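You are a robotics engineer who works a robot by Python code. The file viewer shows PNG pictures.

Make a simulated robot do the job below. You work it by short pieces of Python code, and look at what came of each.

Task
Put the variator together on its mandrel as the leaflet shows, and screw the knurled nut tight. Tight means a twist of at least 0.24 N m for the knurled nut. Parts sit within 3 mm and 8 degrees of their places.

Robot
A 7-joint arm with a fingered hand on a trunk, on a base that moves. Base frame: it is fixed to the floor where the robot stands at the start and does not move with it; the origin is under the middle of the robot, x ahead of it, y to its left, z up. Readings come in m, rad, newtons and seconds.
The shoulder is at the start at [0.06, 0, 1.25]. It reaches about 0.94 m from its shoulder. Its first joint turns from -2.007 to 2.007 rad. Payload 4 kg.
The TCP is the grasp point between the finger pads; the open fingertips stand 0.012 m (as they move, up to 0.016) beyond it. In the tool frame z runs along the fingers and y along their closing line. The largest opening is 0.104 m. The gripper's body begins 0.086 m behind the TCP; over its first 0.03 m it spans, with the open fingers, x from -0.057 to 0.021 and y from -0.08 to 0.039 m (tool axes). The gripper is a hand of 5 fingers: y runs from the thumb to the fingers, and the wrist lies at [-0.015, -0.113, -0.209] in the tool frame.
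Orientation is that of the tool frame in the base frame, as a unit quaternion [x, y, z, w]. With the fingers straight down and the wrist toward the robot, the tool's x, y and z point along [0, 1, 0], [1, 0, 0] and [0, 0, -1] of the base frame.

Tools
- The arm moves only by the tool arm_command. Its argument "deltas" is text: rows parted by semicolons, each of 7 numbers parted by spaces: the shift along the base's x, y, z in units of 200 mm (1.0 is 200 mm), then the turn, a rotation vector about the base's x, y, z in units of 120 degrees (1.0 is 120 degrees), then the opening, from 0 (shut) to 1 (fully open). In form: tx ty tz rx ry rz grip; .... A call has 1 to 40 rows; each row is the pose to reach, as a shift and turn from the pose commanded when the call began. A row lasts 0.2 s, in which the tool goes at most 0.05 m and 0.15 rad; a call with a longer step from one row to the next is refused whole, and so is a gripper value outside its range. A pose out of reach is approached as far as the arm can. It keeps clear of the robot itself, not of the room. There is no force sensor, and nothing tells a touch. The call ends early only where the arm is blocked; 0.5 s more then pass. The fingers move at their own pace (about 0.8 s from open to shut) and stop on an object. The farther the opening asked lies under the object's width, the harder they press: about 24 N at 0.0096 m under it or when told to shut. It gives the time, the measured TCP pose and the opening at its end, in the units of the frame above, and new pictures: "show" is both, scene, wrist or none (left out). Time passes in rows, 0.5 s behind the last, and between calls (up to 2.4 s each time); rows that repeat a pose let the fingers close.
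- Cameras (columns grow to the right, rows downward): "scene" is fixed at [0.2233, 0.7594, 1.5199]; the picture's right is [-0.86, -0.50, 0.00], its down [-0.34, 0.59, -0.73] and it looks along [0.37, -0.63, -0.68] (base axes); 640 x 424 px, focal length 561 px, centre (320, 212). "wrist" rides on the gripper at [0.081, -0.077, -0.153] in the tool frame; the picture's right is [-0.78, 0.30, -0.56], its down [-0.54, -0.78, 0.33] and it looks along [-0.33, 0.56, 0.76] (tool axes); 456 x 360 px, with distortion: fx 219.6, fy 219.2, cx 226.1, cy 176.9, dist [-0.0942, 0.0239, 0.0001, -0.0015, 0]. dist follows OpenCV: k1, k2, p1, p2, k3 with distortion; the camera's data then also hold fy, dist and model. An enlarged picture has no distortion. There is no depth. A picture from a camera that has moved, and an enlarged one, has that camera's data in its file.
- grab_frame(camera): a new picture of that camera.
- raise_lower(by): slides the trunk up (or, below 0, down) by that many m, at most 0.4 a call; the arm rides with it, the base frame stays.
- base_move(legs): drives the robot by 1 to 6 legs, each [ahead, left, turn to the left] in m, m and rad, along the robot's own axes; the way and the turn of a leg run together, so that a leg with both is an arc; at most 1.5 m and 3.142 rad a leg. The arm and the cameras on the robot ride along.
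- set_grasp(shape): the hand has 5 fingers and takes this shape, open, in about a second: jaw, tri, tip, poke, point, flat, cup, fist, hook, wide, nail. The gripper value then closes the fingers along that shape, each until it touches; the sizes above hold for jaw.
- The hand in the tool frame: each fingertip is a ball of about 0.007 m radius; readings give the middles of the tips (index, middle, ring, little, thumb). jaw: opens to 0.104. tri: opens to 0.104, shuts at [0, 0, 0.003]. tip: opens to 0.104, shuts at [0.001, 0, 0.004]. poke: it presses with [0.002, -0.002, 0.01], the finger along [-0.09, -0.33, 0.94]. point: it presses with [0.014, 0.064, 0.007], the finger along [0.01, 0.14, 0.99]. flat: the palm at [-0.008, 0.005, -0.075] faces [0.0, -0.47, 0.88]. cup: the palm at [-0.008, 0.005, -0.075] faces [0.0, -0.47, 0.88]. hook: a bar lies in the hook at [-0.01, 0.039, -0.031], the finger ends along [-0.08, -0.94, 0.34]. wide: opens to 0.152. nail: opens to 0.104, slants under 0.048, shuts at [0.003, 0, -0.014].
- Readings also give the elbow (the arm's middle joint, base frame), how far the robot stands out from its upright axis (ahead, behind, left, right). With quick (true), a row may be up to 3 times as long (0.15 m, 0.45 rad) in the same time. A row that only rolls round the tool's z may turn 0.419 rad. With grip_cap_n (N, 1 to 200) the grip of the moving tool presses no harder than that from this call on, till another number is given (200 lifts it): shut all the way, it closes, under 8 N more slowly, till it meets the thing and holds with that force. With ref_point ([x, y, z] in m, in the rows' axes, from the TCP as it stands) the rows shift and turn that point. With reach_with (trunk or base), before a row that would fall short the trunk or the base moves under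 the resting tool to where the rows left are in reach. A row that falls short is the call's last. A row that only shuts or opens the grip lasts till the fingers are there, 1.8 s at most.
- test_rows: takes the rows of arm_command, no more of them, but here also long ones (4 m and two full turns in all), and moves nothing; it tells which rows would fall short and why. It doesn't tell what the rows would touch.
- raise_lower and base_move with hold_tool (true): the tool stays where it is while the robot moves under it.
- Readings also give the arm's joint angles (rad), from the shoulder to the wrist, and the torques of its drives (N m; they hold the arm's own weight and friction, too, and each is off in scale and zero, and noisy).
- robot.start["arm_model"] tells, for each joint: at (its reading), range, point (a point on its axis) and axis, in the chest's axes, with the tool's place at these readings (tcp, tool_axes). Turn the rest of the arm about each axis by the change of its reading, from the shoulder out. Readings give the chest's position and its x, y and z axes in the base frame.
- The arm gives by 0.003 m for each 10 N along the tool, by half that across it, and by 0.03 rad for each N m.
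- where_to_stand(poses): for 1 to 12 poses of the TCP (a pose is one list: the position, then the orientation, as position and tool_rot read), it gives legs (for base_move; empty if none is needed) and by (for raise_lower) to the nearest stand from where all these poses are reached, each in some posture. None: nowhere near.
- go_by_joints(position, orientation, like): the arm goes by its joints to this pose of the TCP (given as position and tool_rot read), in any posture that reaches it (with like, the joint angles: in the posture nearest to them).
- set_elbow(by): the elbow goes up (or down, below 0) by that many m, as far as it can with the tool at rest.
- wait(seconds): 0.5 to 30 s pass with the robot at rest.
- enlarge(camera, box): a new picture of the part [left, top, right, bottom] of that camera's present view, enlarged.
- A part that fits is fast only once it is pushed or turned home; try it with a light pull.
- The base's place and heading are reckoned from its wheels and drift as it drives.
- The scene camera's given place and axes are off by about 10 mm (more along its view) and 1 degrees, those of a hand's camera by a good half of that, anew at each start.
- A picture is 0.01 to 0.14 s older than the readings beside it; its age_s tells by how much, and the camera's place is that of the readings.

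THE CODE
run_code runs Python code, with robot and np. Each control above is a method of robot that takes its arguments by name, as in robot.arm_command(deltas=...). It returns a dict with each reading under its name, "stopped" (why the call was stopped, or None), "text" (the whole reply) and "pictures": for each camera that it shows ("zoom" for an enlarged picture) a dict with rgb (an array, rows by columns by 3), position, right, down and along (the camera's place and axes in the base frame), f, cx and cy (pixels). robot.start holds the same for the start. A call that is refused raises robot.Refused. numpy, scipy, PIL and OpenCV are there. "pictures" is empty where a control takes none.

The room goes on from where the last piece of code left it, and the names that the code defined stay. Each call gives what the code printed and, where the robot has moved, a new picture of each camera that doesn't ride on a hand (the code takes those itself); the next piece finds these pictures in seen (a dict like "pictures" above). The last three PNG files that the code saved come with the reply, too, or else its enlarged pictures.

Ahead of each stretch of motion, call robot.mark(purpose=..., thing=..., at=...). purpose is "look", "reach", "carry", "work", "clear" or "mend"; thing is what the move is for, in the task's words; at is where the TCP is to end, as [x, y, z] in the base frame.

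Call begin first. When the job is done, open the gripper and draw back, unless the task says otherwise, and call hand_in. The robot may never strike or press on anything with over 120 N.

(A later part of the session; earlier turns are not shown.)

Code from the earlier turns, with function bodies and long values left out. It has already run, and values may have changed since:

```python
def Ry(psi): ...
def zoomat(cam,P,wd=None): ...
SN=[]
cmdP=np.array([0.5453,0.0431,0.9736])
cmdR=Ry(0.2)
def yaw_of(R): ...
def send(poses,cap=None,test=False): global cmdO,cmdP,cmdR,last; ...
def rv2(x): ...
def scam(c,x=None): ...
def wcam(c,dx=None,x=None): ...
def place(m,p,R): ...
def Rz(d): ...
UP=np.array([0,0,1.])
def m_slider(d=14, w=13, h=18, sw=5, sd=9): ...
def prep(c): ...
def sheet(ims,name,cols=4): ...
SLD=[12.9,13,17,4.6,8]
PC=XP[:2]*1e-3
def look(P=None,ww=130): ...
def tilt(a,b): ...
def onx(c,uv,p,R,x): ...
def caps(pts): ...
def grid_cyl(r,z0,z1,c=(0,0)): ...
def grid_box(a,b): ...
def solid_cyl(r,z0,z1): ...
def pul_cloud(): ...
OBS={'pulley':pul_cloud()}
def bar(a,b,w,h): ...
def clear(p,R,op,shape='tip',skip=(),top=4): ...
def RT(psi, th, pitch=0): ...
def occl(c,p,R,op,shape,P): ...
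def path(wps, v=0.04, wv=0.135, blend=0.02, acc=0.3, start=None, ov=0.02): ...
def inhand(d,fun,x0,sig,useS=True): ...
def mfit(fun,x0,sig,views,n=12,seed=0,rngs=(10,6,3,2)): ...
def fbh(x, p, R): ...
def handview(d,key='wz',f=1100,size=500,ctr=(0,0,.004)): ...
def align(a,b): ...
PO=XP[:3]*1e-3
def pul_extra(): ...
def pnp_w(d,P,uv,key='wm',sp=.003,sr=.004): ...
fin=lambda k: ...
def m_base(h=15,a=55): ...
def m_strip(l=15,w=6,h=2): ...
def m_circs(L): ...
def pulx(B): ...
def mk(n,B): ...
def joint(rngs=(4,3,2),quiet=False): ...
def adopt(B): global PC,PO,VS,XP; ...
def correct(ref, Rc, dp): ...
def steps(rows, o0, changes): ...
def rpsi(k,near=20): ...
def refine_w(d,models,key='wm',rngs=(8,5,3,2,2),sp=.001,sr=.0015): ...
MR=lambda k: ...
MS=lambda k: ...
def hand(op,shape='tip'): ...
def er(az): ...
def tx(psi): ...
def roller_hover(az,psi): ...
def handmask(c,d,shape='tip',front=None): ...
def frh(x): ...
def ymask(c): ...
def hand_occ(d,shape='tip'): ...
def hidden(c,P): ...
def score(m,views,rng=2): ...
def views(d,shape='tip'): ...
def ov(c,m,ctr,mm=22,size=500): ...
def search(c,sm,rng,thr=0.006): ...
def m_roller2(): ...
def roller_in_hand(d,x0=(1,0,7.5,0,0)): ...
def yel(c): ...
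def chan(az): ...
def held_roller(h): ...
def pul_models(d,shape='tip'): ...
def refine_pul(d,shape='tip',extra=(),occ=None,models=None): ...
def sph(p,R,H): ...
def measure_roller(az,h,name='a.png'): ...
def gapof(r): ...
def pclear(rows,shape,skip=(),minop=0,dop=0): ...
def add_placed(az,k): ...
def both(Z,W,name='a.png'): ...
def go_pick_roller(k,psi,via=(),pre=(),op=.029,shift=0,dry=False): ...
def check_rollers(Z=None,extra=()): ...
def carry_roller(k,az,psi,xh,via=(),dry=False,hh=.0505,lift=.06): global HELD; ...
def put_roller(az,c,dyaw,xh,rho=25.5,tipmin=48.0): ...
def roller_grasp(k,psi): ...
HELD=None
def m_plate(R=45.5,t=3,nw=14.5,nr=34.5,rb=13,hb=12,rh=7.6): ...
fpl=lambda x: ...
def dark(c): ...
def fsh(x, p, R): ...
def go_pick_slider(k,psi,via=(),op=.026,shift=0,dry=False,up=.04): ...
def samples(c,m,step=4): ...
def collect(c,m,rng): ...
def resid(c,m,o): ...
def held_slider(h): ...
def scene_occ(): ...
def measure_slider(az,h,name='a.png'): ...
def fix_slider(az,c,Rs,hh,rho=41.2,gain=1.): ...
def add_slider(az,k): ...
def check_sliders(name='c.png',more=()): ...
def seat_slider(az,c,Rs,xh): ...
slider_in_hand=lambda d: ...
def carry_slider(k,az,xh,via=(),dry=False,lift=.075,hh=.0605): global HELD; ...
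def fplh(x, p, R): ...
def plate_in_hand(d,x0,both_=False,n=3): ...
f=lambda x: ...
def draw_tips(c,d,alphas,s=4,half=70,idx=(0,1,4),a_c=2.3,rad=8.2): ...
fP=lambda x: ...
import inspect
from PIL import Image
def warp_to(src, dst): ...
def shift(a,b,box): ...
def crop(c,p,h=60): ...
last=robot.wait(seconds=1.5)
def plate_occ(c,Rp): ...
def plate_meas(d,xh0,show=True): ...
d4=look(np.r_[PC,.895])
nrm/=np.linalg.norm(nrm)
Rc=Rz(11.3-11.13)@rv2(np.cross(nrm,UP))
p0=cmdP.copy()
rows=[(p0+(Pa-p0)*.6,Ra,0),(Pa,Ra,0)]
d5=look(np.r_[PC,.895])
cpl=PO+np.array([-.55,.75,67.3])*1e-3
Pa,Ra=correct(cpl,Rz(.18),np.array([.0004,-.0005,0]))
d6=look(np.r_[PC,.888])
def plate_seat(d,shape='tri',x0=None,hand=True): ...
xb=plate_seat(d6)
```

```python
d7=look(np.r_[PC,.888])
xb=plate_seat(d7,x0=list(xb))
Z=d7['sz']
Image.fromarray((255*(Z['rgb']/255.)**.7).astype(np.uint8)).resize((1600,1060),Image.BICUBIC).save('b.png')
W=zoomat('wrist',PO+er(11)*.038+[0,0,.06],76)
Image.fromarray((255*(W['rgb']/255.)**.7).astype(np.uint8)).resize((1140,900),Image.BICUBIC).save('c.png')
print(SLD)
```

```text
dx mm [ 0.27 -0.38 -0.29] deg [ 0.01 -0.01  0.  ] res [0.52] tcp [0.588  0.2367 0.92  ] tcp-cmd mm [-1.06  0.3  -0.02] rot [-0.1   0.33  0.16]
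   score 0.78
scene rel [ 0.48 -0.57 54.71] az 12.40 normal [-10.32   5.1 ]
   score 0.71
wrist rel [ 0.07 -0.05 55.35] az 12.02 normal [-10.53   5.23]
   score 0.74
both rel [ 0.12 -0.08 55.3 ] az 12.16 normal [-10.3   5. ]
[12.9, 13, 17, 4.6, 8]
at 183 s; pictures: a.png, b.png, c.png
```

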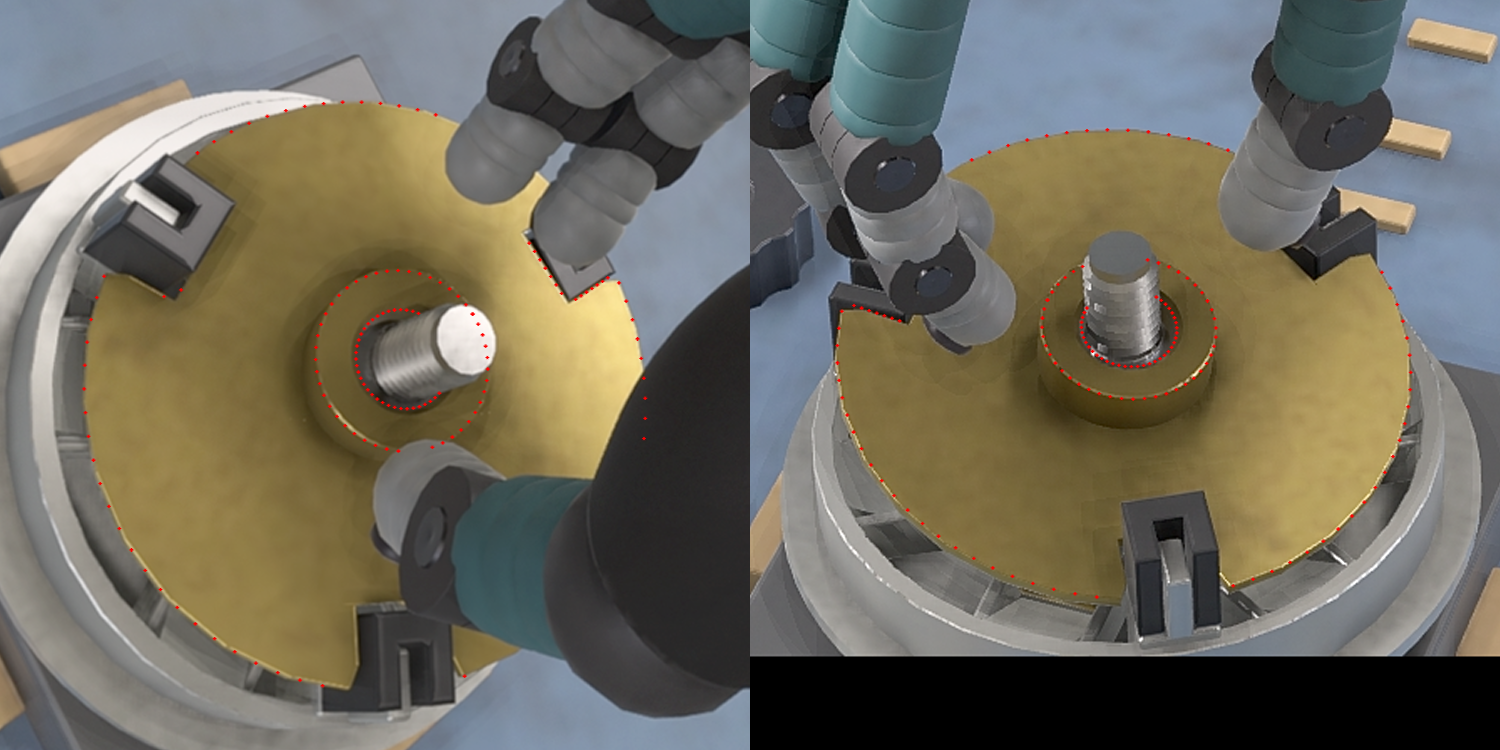

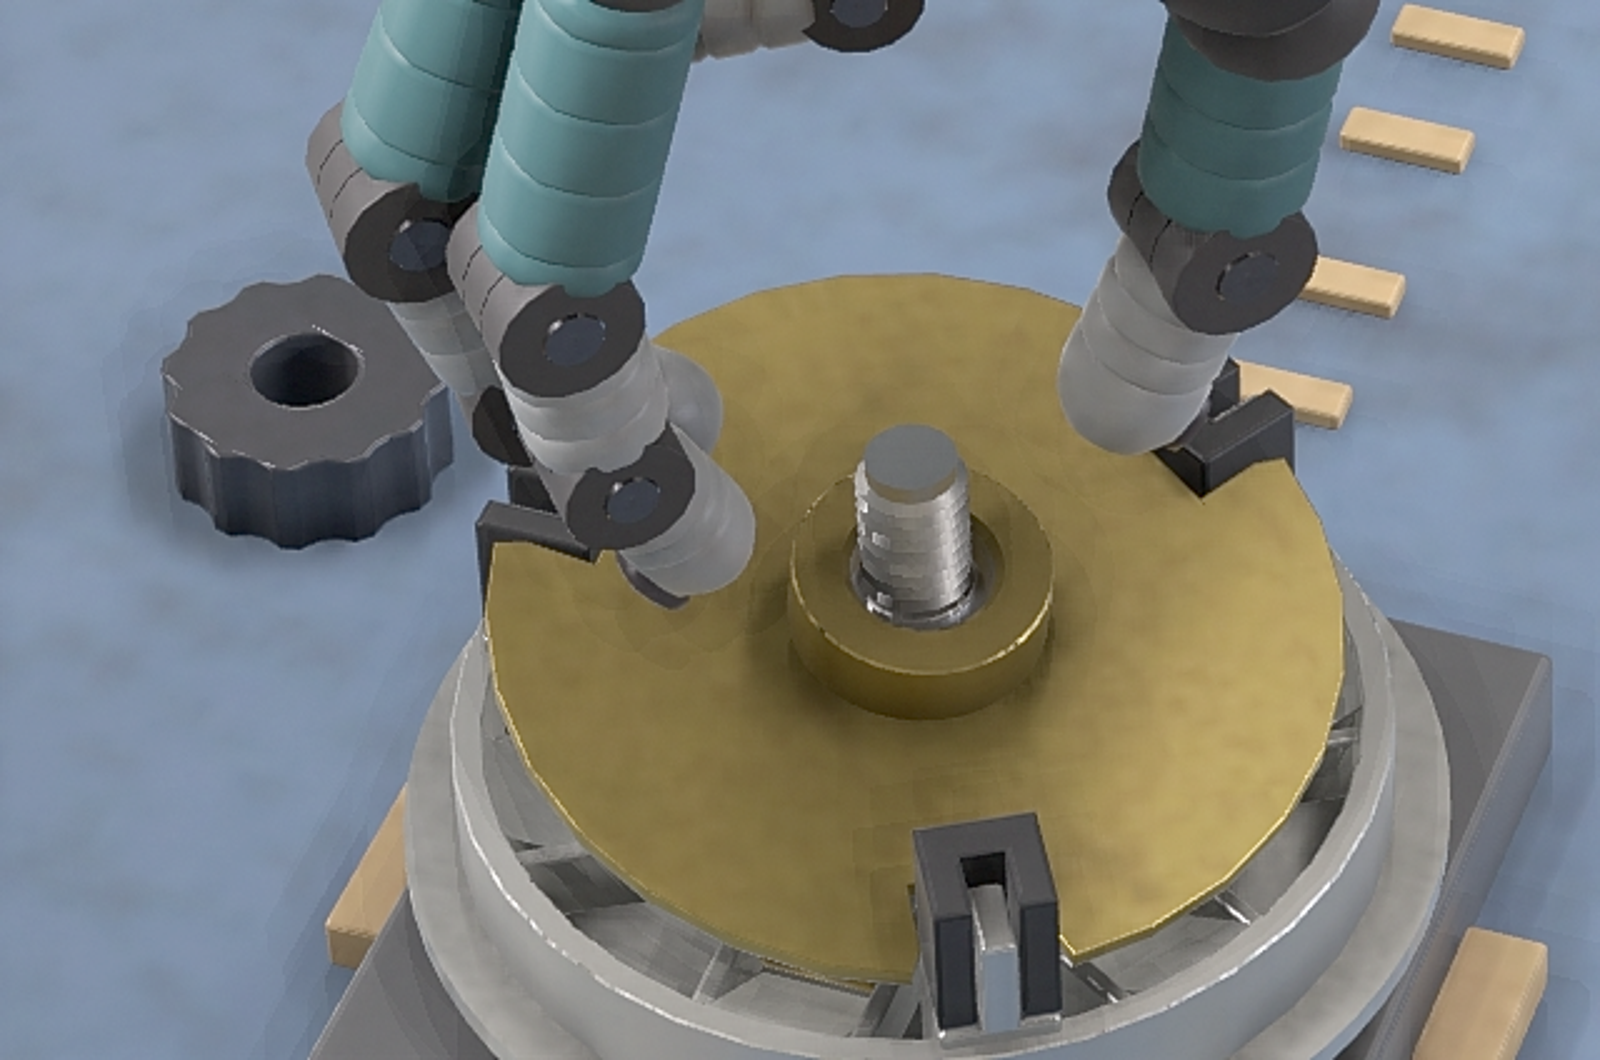

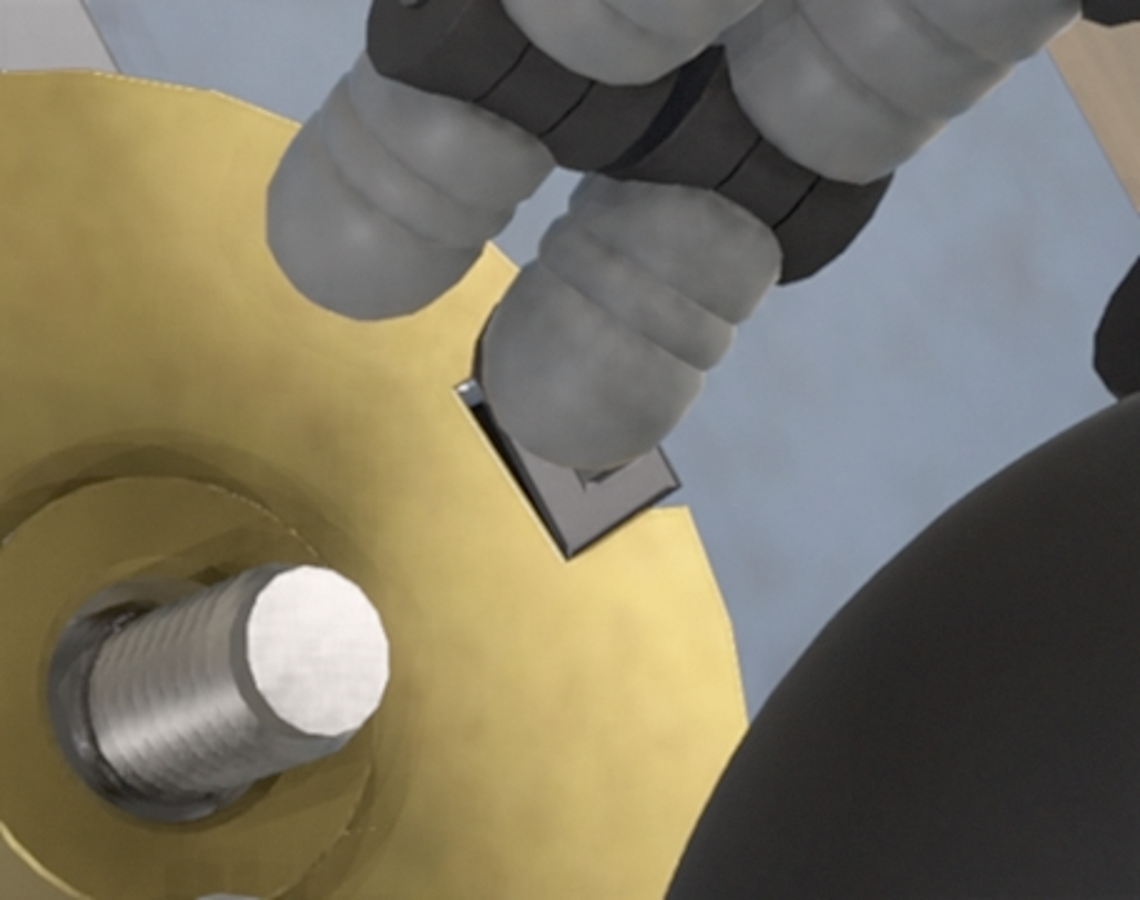

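```python
d=d7;o=hand_occ(d,'tri');Wc=wcam(W,d['dx']);prep(W);Wc=wcam(W,d['dx']);s=scam(d['sz'])
ims=[]
for z in (43.7,47.5):
    f=lambda x,a=11.45:place(m_slider(*SLD),PO+(er(a)*x[0]+er(a+90)*x[1]+UP*x[2])*1e-3,Rz(a+x[3]))
    m=f([42.2,-.5,z,0]);c=PO+er(11.45)*.042+[0,0,.058]
    ims+=[ov(Wc,m,c,16,600),ov(s,m,c,16,600)]
sheet(ims,'a.png',2)
```

```text
at 183 s; pictures: a.png
```

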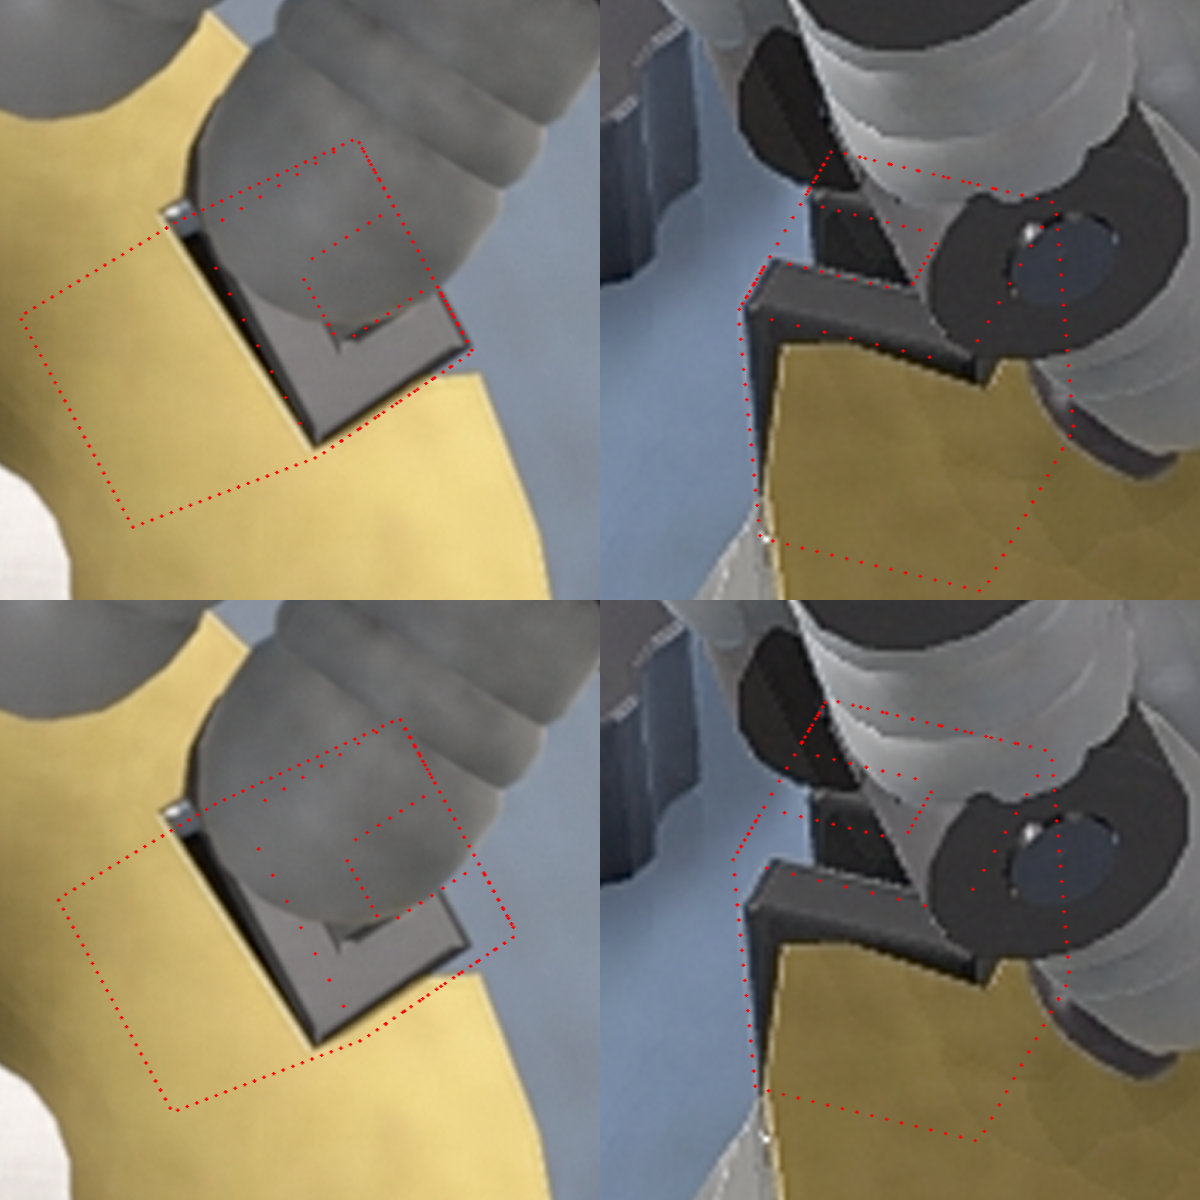

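```python
Rp=tilt(xb[4],xb[5])@Rz(xb[3]);c=xb[:3]-PO*1e3
print(xb,Rp[:,2])
for k in range(3):
    a=11.45+120*k
    for (r,t) in((34.07,-7.25),(43,-7.25),(34.07,7.25),(43,7.25)):
        q=c+Rp@Rz(120*k)@np.array([r,t,0]);q2=c+Rp@Rz(120*k)@np.array([r,t,2.04])
        print(a,(r,t),'under: rad %.2f tan %.2f h %.2f | top: rad %.2f tan %.2f h %.2f'%(q@er(a),q@er(a+90),q[2],q2@er(a),q2@er(a+90),q2[2]))
cc=PO+er(11.45)*.042+[0,0,.058]
sheet([ov(Wc,fP(xb),cc,16,700),ov(s,fP(xb),cc,16,700)],'a.png',2)
```

```text
[587.4655 236.1135 887.3767  12.157   -4.9966 -10.3033] [-0.1786  0.0866  0.9801]
11.45 (34.07, -7.25) under: rad 33.77 tan -6.55 h 61.51 | top: rad 33.44 tan -6.31 h 63.51
11.45 (43, -7.25) under: rad 42.58 tan -6.36 h 62.91 | top: rad 42.26 tan -6.11 h 64.91
11.45 (34.07, 7.25) under: rad 33.73 tan 7.84 h 59.74 | top: rad 33.41 tan 8.08 h 61.74
11.45 (43, 7.25) under: rad 42.55 tan 8.03 h 61.13 | top: rad 42.22 tan 8.28 h 63.13
131.45 (34.07, -7.25) under: rad 33.49 tan -7.09 h 49.56 | top: rad 33.86 tan -6.93 h 51.56
131.45 (43, -7.25) under: rad 42.26 tan -7.04 h 47.92 | top: rad 42.64 tan -6.89 h 49.92
131.45 (34.07, 7.25) under: rad 33.21 tan 7.37 h 48.48 | top: rad 33.58 tan 7.52 h 50.48
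131.45 (43, 7.25) under: rad 41.98 tan 7.41 h 46.84 | top: rad 42.36 tan 7.57 h 48.84
251.45 (34.07, -7.25) under: rad 34.20 tan -6.64 h 54.82 | top: rad 34.15 tan -7.04 h 56.81
251.45 (43, -7.25) under: rad 43.13 tan -6.55 h 55.06 | top: rad 43.07 tan -6.96 h 57.06
251.45 (34.07, 7.25) under: rad 33.98 tan 7.58 h 57.67 | top: rad 33.93 tan 7.17 h 59.67
251.45 (43, 7.25) under: rad 42.91 tan 7.66 h 57.91 | top: rad 42.86 tan 7.26 h 59.91
at 183 s; pictures: a.png
```

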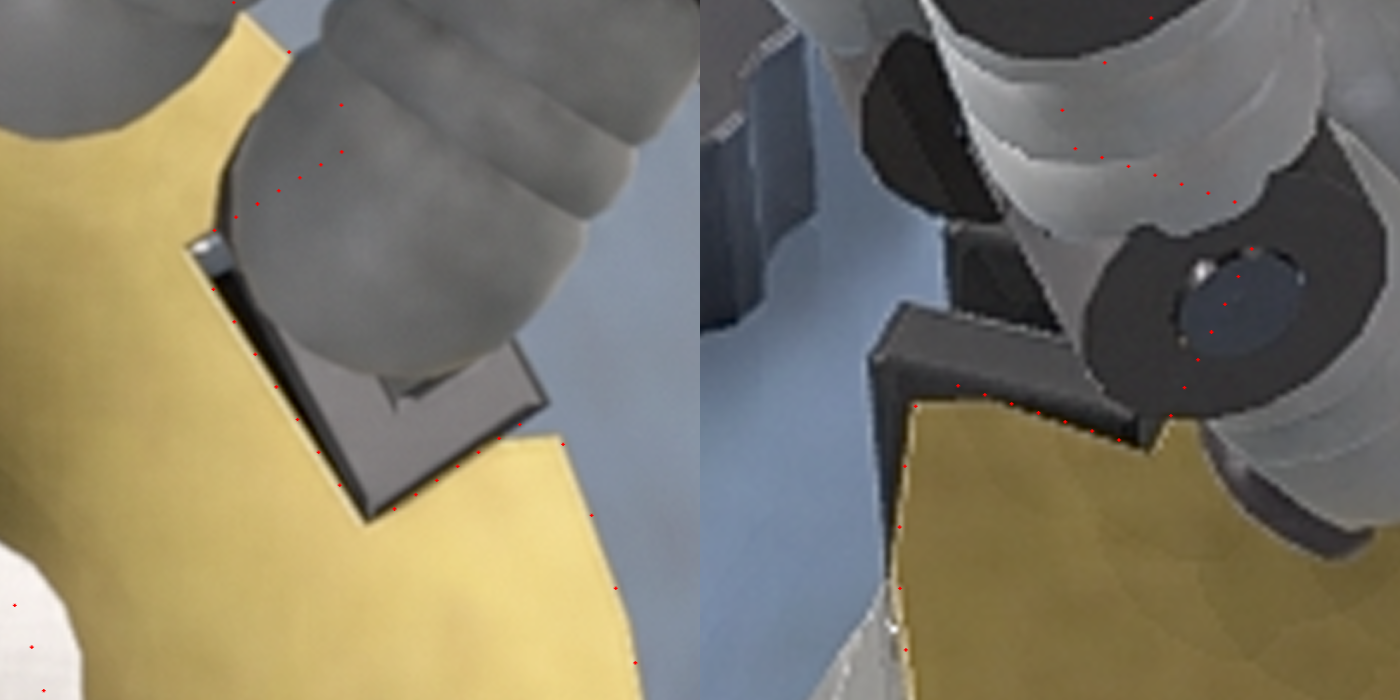

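```python
psi=46;Rn=Ry(psi)
def ptop(x,y): # plate top over PO, mm
    n=Rp[:,2];return c[2]+2.08-(n[0]*(x-c[0])+n[1]*(y-c[1]))/n[2]
tgt=er(-15)[:2]*39.5
nail=np.array([-9,40.5,12.5])
T=np.r_[tgt,ptop(*tgt)]-Rn@nail
print('TCP rel',T.round(1))
for nm,q in(('index ball',[8.5,37.5,3.5]),('index nail',[8.5,41.5,12]),('middle ball',[-9,36,4]),('thumb',[0,-39,3])):
    w=T+Rn@np.array(q);print(nm,w.round(1),'r %.1f az %.0f'%(np.hypot(*w[:2]),np.degrees(np.arctan2(w[1],w[0]))),'plate top %.1f'%ptop(*w[:2]))
Pc=PO+T*1e-3-np.array([-.0007,.0003,-.0005])
dr=er(-105)
A=Pc+[0,0,.009]-dr*.001;Bq=Pc+[0,0,.001]-dr*.0005;C=Pc+[0,0,-.0025]+dr*.0045
rows=path([(A,Rn,.060,.014),(Bq,None,None,.005),(C,None,None,.0018)],blend=.004,acc=.12)
rows=steps(rows,.034,{0:.060})
for r in rows:
    w=(r[0]-PO)*1e3;print(w.round(1),r[2],'index r',np.hypot(*(w+r[1]@[8.5,25,3])[:2]).round(1),np.hypot(*(w+r[1]@[8.5,37.5,3])[:2]).round(1))
print(send(rows,test=True))
```

```text
TCP rel [  3.5 -33.1  77.7]
index ball [23.5 -0.2 74.2] r 23.5 az -1 plate top 61.6
index nail [26.3  2.7 65.7] r 26.4 az 6 plate top 61.9
middle ball [ 35.  -13.5  73.7] r 37.5 az -21 plate top 64.9
thumb [-23.5 -61.2  74.7] r 65.5 az -111 plate top 58.5
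[ 1.8 -1.1 87.9] 0.06 index r 26.4 38.6
[ 2.2 -4.9 87.8] 0.06 index r 23.3 35.7
[  2.7 -11.4  87.7] 0.06 index r 18.7 31.2
[  3.5 -20.2  87.5] 0.06 index r 15.2 26.6
[  4.1 -27.4  87.3] 0.06 index r 15.7 24.6
[  4.4 -32.2  85.4] 0.06 index r 17.7 24.4
[  4.4 -33.   81.1] 0.06 index r 18.1 24.3
[  4.1 -34.1  78.7] 0.06 index r 18.4 24.0
[  3.7 -35.3  77.4] 0.06 index r 18.9 23.8
[  3.4 -36.7  76.5] 0.06 index r 19.4 23.6
[  3.1 -37.8  75.7] 0.06 index r 19.9 23.5
every row is in reach
fingertips at the last pose, as now bent (base frame): [[0.6, 0.223, 0.903], [0.612, 0.209, 0.903], [0.602, 0.176, 0.963], [0.61, 0.168, 0.969], [0.571, 0.18, 0.904]]
at 183 s; pictures: scene
```

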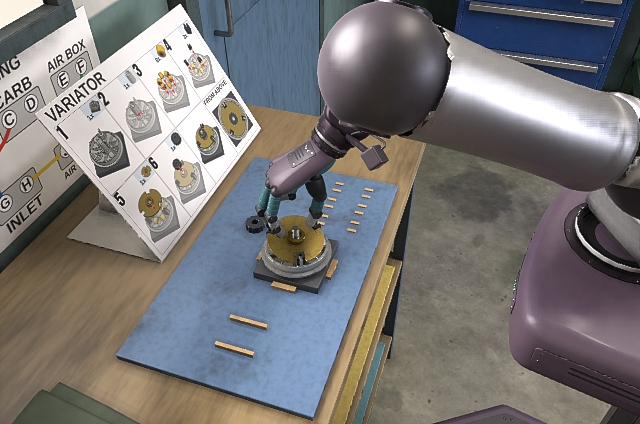

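```python
robot.mark(purpose='mend',thing='variator ramp plate',at=[float(v) for v in C])
send(rows)
d8=look(np.r_[PC,.888])
print(last['text'][:330])
xb8=plate_seat(d8)
Image.fromarray((255*(d8['sz']['rgb']/255.)**.8).astype(np.uint8)).resize((1280,848),Image.BICUBIC).save('b.png')
```

```text
rows 11 t 185.8 stop None p [0.5893 0.1988 0.9065] err mm [-1.1  0.4 -1.3] rot err deg [0.26 0.02 0.21] yaw 46.2 op 0.0593
time_s: 185.8
position: [0.5893, 0.1988, 0.9065]
tool_rot: [0.373, 0.928, 0.002, -0.001]
opening: 0.0593
shape: tri
fingertips: [[0.009, 0.037, 0.0041], [-0.009, 0.0375, 0.0042], [-0.0244, -0.0075, -0.0557], [-0.0362, -0.0092, -0.0626], [0.0001, -0.038, 0.0021]]
joint angles: [-0.651, 1.164, -1.138, 2.007, -1.208, -1.375, 0.916]
dx mm [-0.2  -0.76 -0.36] deg [-0.01 -0.    0.01] res [0.28] tcp [0.5896 0.1987 0.907 ] tcp-cmd mm [-0.83  0.27 -0.75] rot [ 0.15 -0.06  0.23]
   score 0.75
scene rel [ 0.62 -0.3  54.24] az 12.08 normal [-10.8   -1.85]
   score 0.74
wrist rel [ 0.39  0.04 54.69] az 12.16 normal [-10.85  -2.09]
   score 0.76
both rel [ 0.39  0.04 54.69] az 12.20 normal [-10.82  -2.01]
at 186 s; pictures: scene, a.png, b.png
```

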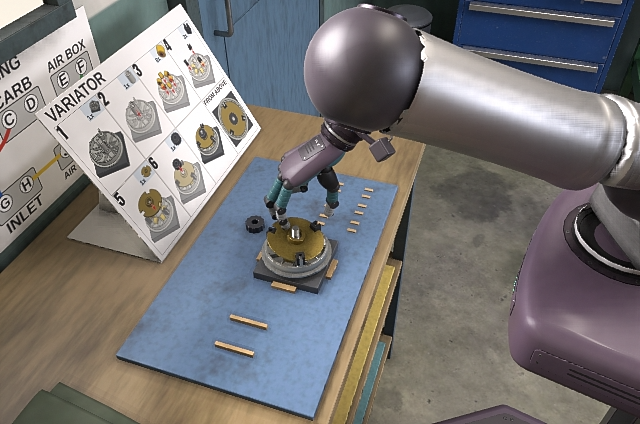

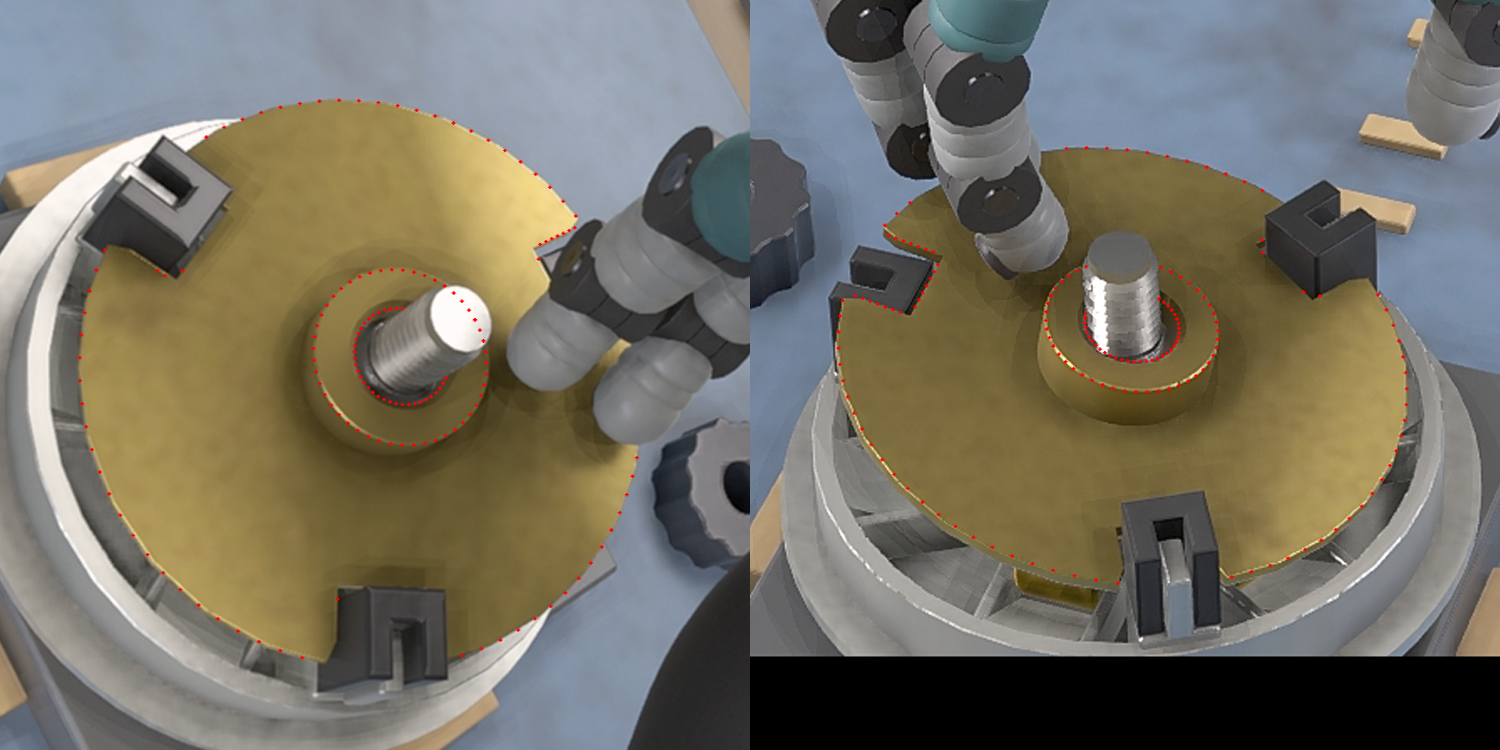

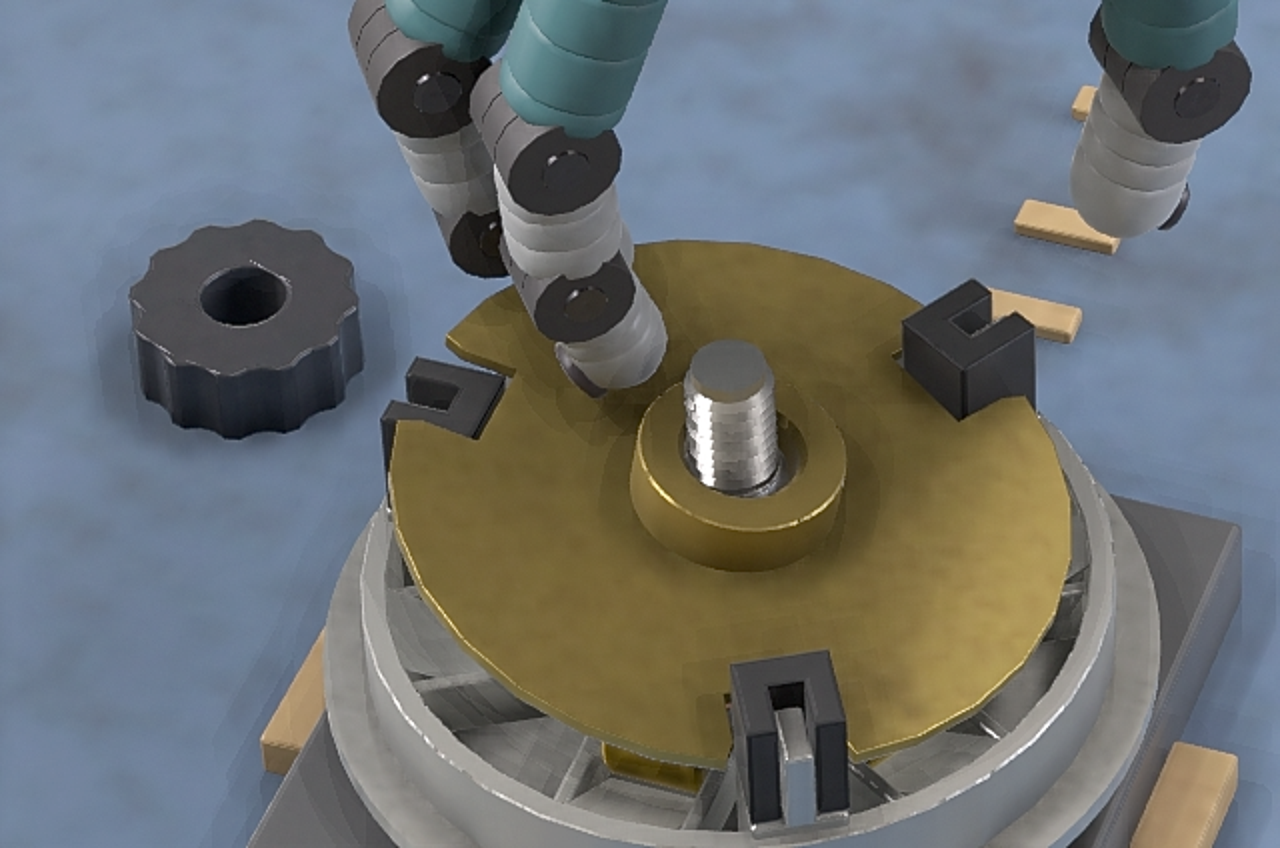

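```python
def Rpit(psi,deg): return rv2(np.cross(UP,er(psi))*np.radians(deg))@Ry(psi)
BI=np.array([-.0008,.0003,-.0007])
def at_rim(psi,r,h,pit=6):
    R=Rpit(psi,pit);return PO+er(psi)*r*1e-3+[0,0,h*1e-3]-R@np.array([0,.0373,.0041])-BI,R
p0=cmdP.copy()
w1=(p0+[0,0.002,.009],cmdR,None,.008)
w2=(*at_rim(57,56,77),None,.022)
w3=(*at_rim(57,55.5,62),None,.008)
w4=(*at_rim(56.5,49.6,61.5),None,.003)
w5=(*at_rim(52,49.4,58.5),None,.0016)
rows=path([w1,w2,w3,w4,w5],blend=.005,acc=.2)
for r in rows:
    w=(r[0]+BI-PO)*1e3;o=[]
    for q in([9,37,4.1],[-9,37.5,4.2],[0,-38,2.1]):
        u=w+r[1]@q;o+=[np.hypot(*u[:2]),np.degrees(np.arctan2(u[1],u[0])),u[2]]
    print(np.round(o,0))
print(send(rows,test=True))
```

```text
[  22.  -10.   75.   38.  -25.   75.   68. -111.   77.]
[  22.    7.   80.   36.  -14.   80.   63. -111.   82.]
[  27.   36.   79.   36.    8.   79.   51. -113.   84.]
[  40.   56.   78.   44.   32.   78.   35. -115.   85.]
[  52.   64.   77.   53.   44.   77.   23. -120.   86.]
[  56.   66.   71.   57.   48.   71.   19. -123.   81.]
[  56.   66.   64.   56.   48.   64.   19. -123.   74.]
[  53.   67.   62.   54.   47.   62.   22. -123.   72.]
[  51.   66.   61.   52.   46.   61.   24. -124.   71.]
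[  50.   65.   60.   51.   44.   60.   25. -125.   70.]
[  50.   63.   59.   50.   42.   59.   25. -127.   69.]
[  50.   62.   59.   50.   42.   58.   25. -128.   68.]
every row is in reach
fingertips at the last pose, as now bent (base frame): [[0.61, 0.28, 0.89], [0.624, 0.269, 0.89], [0.614, 0.23, 0.955], [0.622, 0.222, 0.961], [0.571, 0.216, 0.899]]
at 186 s; pictures: scene
```

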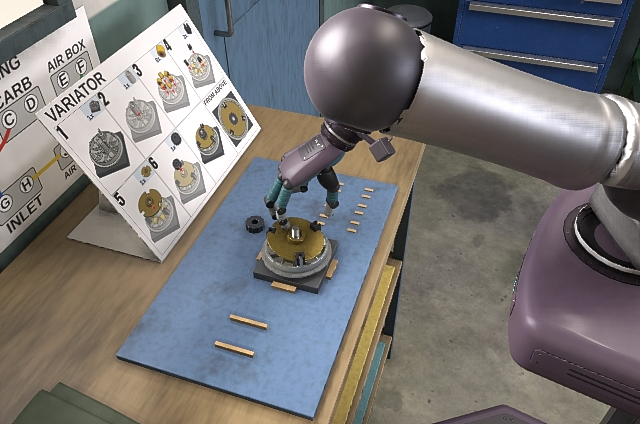

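```python
robot.mark(purpose='mend',thing='variator ramp plate',at=[float(v) for v in w5[0]])
send(rows)
d9=look(np.r_[PC,.888])
print(last['text'][:330])
xb9=plate_seat(d9)
Image.fromarray((255*(d9['sz']['rgb']/255.)**.8).astype(np.uint8)).resize((1280,848),Image.BICUBIC).save('b.png')
```

```text
rows 12 t 188.6 stop None p [0.5953 0.2455 0.8997] err mm [-0.7 -0.4  0.4] rot err deg [-0.2   0.31 -0.  ] yaw 52.0 op 0.0593
time_s: 188.6
position: [0.5953, 0.2455, 0.8997]
tool_rot: [0.325, 0.944, -0.052, -0.019]
opening: 0.0593
shape: tri
fingertips: [[0.009, 0.037, 0.0041], [-0.009, 0.0375, 0.0042], [-0.0244, -0.0075, -0.0557], [-0.0362, -0.0092, -0.0626], [0.0001, -0.038, 0.0021]]
joint angles: [-0.794, 1.192, -1.154, 1.934, -1.288, -1.297, 1.037
dx mm [-1.09 -0.74 -0.16] deg [-0.01  0.   -0.  ] res [0.52] tcp [0.5956 0.2456 0.8993] tcp-cmd mm [-0.36 -0.36  0.02] rot [-0.25  0.15  0.12]
   score 0.72
scene rel [-0.37  0.56 53.23] az 10.69 normal [0.77 0.86]
   score 0.63
wrist rel [-0.47 -0.01 54.32] az 10.51 normal [2.11 1.69]
   score 0.68
both rel [-0.06  0.08 52.71] az 10.67 normal [0.79 0.87]
at 189 s; pictures: scene, a.png, b.png
```

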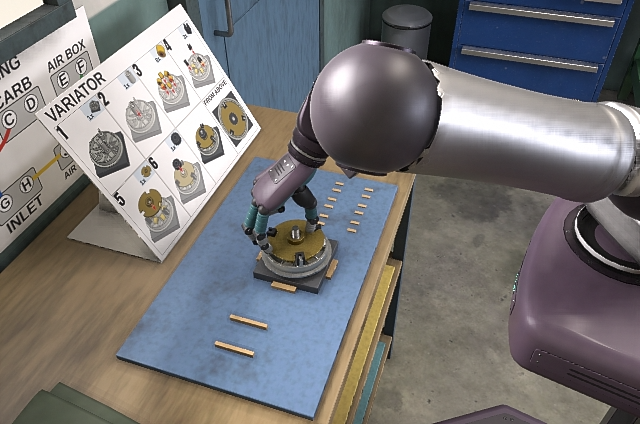

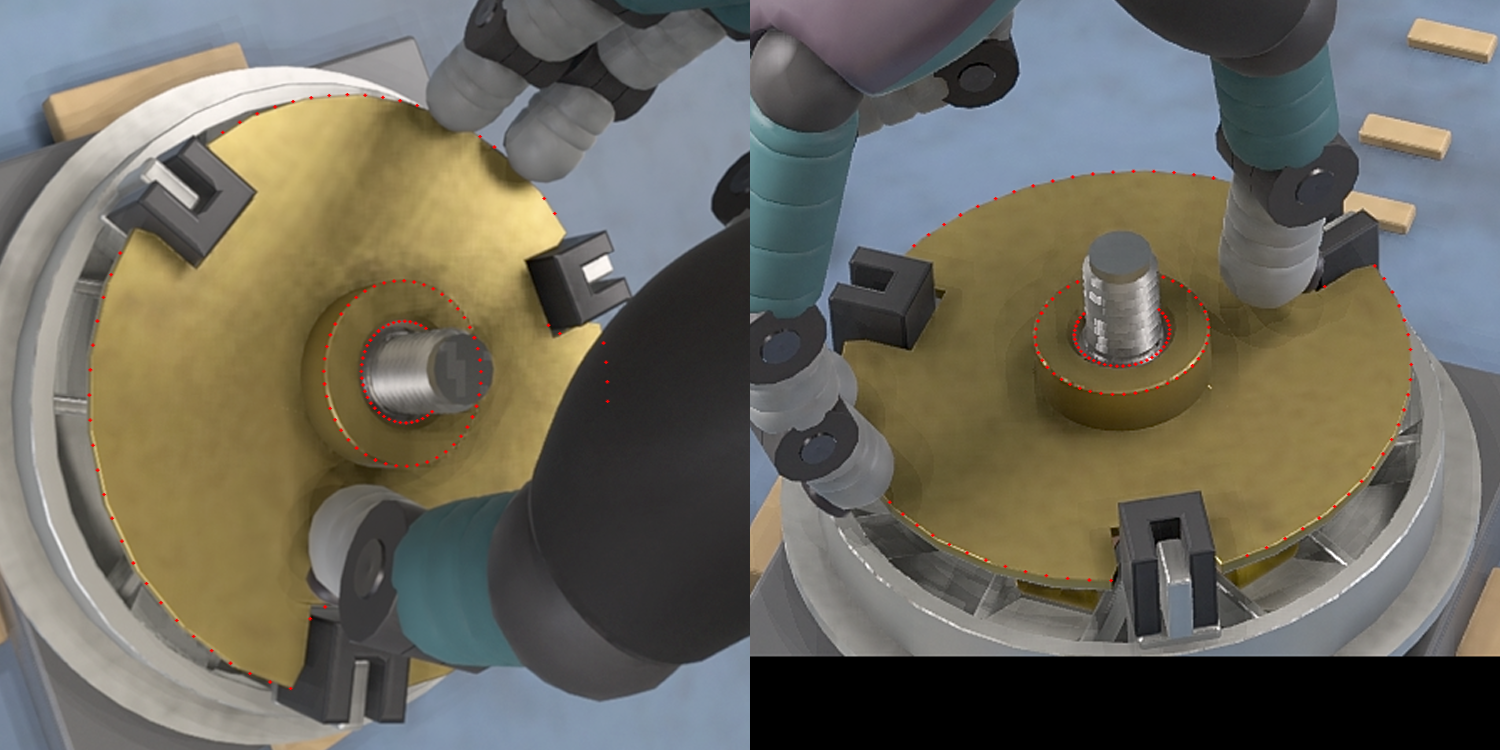

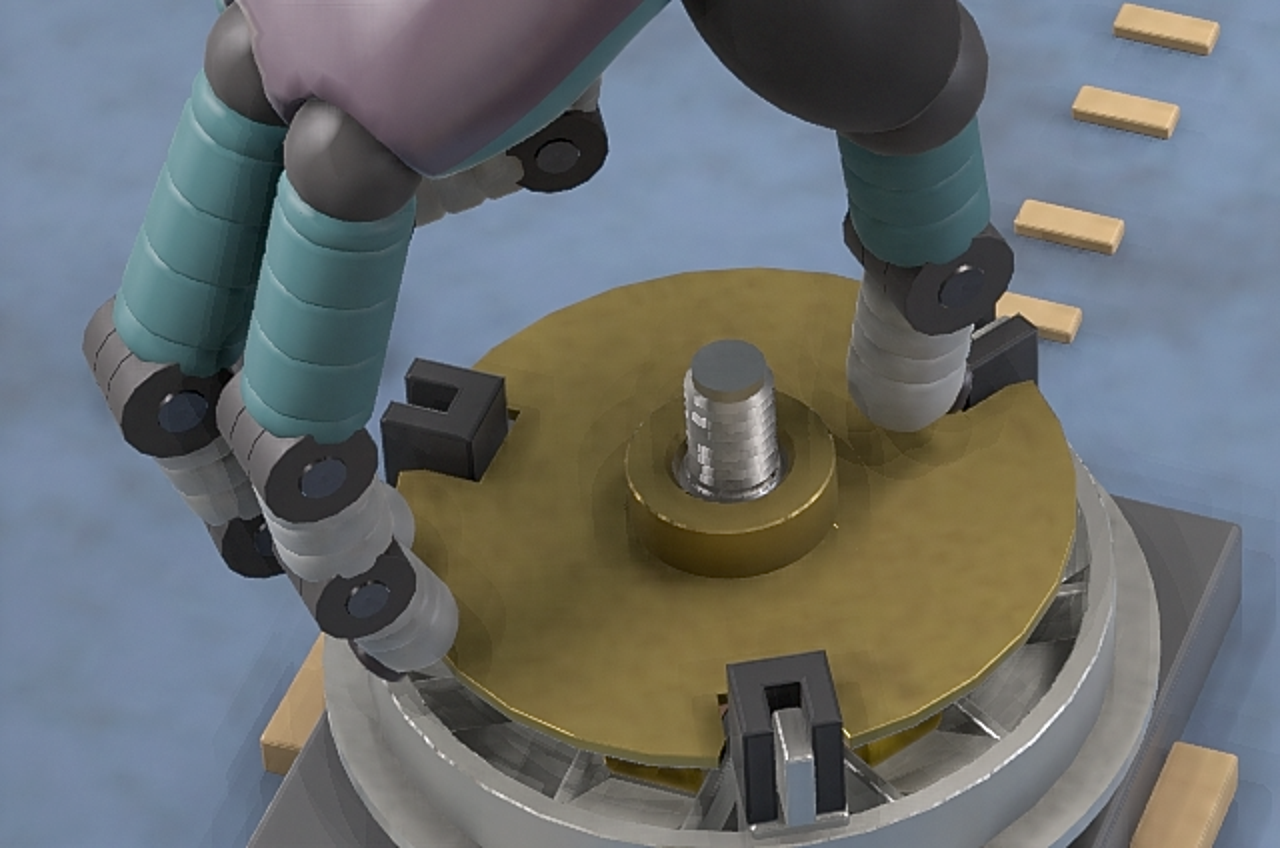

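```python
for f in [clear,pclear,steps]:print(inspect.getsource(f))
print(type(OBS), list(OBS.keys()) if hasattr(OBS,'keys') else len(OBS), HELD)
print(last['text'][330:900])
Pm=PO+[0,0,.085]
for psi in (110,130,150,170,-60,-90,-110,-130,-150,-170):
    n=int(abs(psi-52)//20)+1
    rws=[(Pm,Ry(52),.04)]+[(Pm,Ry(52+(psi-52)*(i+1)/n),.04) for i in range(n)]
    print(psi,send(rws,test=True).split('fingertips')[0][:400])
```

```text
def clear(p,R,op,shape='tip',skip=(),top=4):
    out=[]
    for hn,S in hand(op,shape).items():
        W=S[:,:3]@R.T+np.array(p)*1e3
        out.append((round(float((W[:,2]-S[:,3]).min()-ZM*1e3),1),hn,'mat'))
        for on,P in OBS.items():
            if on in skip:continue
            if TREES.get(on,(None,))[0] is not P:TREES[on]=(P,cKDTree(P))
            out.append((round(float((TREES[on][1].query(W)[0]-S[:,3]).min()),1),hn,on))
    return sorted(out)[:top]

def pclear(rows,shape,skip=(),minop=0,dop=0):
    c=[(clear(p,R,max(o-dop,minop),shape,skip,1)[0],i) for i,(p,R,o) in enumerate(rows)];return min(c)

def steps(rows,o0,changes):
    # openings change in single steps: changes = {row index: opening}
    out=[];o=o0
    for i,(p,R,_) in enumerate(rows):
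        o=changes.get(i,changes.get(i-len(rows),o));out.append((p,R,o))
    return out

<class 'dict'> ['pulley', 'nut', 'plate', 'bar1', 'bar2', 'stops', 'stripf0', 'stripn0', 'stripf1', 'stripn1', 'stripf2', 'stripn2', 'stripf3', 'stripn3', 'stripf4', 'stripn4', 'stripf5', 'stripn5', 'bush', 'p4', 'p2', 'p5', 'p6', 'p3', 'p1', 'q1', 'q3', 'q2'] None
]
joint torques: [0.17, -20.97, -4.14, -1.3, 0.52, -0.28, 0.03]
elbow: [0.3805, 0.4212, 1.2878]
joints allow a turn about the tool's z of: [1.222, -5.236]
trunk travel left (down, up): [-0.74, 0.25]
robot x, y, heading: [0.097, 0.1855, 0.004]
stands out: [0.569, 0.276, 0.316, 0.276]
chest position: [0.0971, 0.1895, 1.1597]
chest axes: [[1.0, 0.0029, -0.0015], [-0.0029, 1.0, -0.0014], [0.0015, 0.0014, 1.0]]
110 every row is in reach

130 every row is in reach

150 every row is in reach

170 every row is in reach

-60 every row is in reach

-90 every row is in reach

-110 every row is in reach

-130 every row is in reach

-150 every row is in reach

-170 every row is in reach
at 189 s; pictures: scene
```

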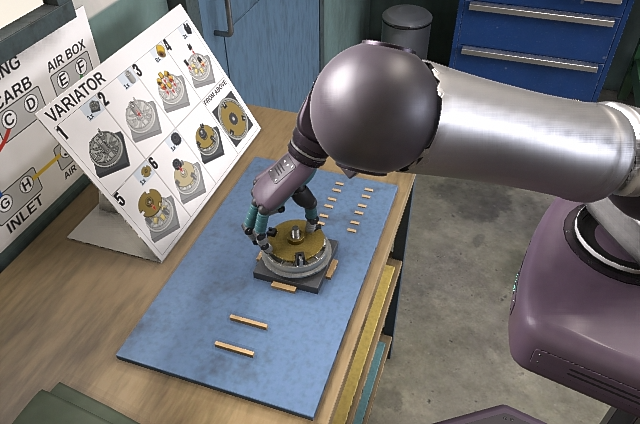

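```python
am=robot.start['arm_model'];print(am)
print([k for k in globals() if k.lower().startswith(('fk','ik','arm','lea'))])
print(last.keys())
for i in range(0,len(SN),3):
    s=SN[i]['st'];print(i,s['p'].round(3),'%.0f'%yaw_of(s['R']),{k:(np.round(v,2) if k in('q','j') else '') for k,v in s.items() if k in('q','j')})
print(SN[-1]['st'].keys())
```

```text
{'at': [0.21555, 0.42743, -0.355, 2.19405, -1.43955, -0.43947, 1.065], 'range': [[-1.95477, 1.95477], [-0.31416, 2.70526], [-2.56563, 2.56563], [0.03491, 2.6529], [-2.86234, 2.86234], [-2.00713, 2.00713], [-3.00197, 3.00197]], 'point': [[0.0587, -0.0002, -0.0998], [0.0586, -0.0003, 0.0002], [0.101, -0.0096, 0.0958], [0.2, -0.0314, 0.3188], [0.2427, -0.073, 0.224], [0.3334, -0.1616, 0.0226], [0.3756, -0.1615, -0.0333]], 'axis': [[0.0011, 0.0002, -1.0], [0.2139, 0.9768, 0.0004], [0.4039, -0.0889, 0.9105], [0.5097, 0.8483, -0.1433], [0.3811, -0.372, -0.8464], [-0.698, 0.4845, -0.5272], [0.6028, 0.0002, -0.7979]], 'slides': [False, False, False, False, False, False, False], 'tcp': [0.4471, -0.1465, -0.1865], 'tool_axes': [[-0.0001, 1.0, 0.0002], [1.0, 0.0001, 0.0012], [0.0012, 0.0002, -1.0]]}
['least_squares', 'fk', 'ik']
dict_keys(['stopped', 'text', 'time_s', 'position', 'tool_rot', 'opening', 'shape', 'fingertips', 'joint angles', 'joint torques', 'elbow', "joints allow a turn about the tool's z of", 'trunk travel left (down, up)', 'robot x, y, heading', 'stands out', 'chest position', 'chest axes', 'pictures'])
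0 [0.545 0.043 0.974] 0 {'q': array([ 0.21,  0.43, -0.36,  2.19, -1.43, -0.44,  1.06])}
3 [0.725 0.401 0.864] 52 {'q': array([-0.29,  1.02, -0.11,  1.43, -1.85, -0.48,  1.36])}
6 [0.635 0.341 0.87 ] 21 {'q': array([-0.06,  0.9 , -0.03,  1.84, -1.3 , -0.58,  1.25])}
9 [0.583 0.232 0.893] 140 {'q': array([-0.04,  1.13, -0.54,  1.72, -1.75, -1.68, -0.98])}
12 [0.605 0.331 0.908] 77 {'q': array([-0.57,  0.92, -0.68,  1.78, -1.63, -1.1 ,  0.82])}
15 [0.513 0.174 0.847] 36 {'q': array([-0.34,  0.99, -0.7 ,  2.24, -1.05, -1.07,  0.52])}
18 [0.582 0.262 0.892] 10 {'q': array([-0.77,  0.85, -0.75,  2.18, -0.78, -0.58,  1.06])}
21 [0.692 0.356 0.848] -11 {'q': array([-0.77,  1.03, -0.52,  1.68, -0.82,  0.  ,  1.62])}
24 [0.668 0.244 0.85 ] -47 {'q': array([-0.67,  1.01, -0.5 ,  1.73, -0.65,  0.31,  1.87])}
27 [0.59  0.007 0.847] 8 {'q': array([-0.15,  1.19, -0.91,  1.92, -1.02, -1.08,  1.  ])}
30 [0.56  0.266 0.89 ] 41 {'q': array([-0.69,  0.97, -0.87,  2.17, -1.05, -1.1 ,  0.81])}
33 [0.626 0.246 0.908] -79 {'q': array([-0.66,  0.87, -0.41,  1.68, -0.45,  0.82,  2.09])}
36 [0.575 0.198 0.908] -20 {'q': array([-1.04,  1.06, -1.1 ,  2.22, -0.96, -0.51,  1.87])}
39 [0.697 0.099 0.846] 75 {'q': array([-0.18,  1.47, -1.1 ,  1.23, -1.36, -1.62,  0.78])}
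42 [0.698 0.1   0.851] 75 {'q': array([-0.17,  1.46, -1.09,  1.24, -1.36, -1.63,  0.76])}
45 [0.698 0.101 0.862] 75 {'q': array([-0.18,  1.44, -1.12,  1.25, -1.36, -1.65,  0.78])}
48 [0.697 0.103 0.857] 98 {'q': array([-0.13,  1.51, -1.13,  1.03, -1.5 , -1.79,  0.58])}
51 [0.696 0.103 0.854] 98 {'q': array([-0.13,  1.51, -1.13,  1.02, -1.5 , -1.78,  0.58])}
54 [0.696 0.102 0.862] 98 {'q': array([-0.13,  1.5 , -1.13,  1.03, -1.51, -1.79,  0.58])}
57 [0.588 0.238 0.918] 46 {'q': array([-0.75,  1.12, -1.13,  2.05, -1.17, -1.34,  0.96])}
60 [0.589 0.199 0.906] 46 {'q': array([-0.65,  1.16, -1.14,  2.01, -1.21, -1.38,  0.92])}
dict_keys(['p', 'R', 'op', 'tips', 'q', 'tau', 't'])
at 189 s; pictures: none, as the robot has not moved
```

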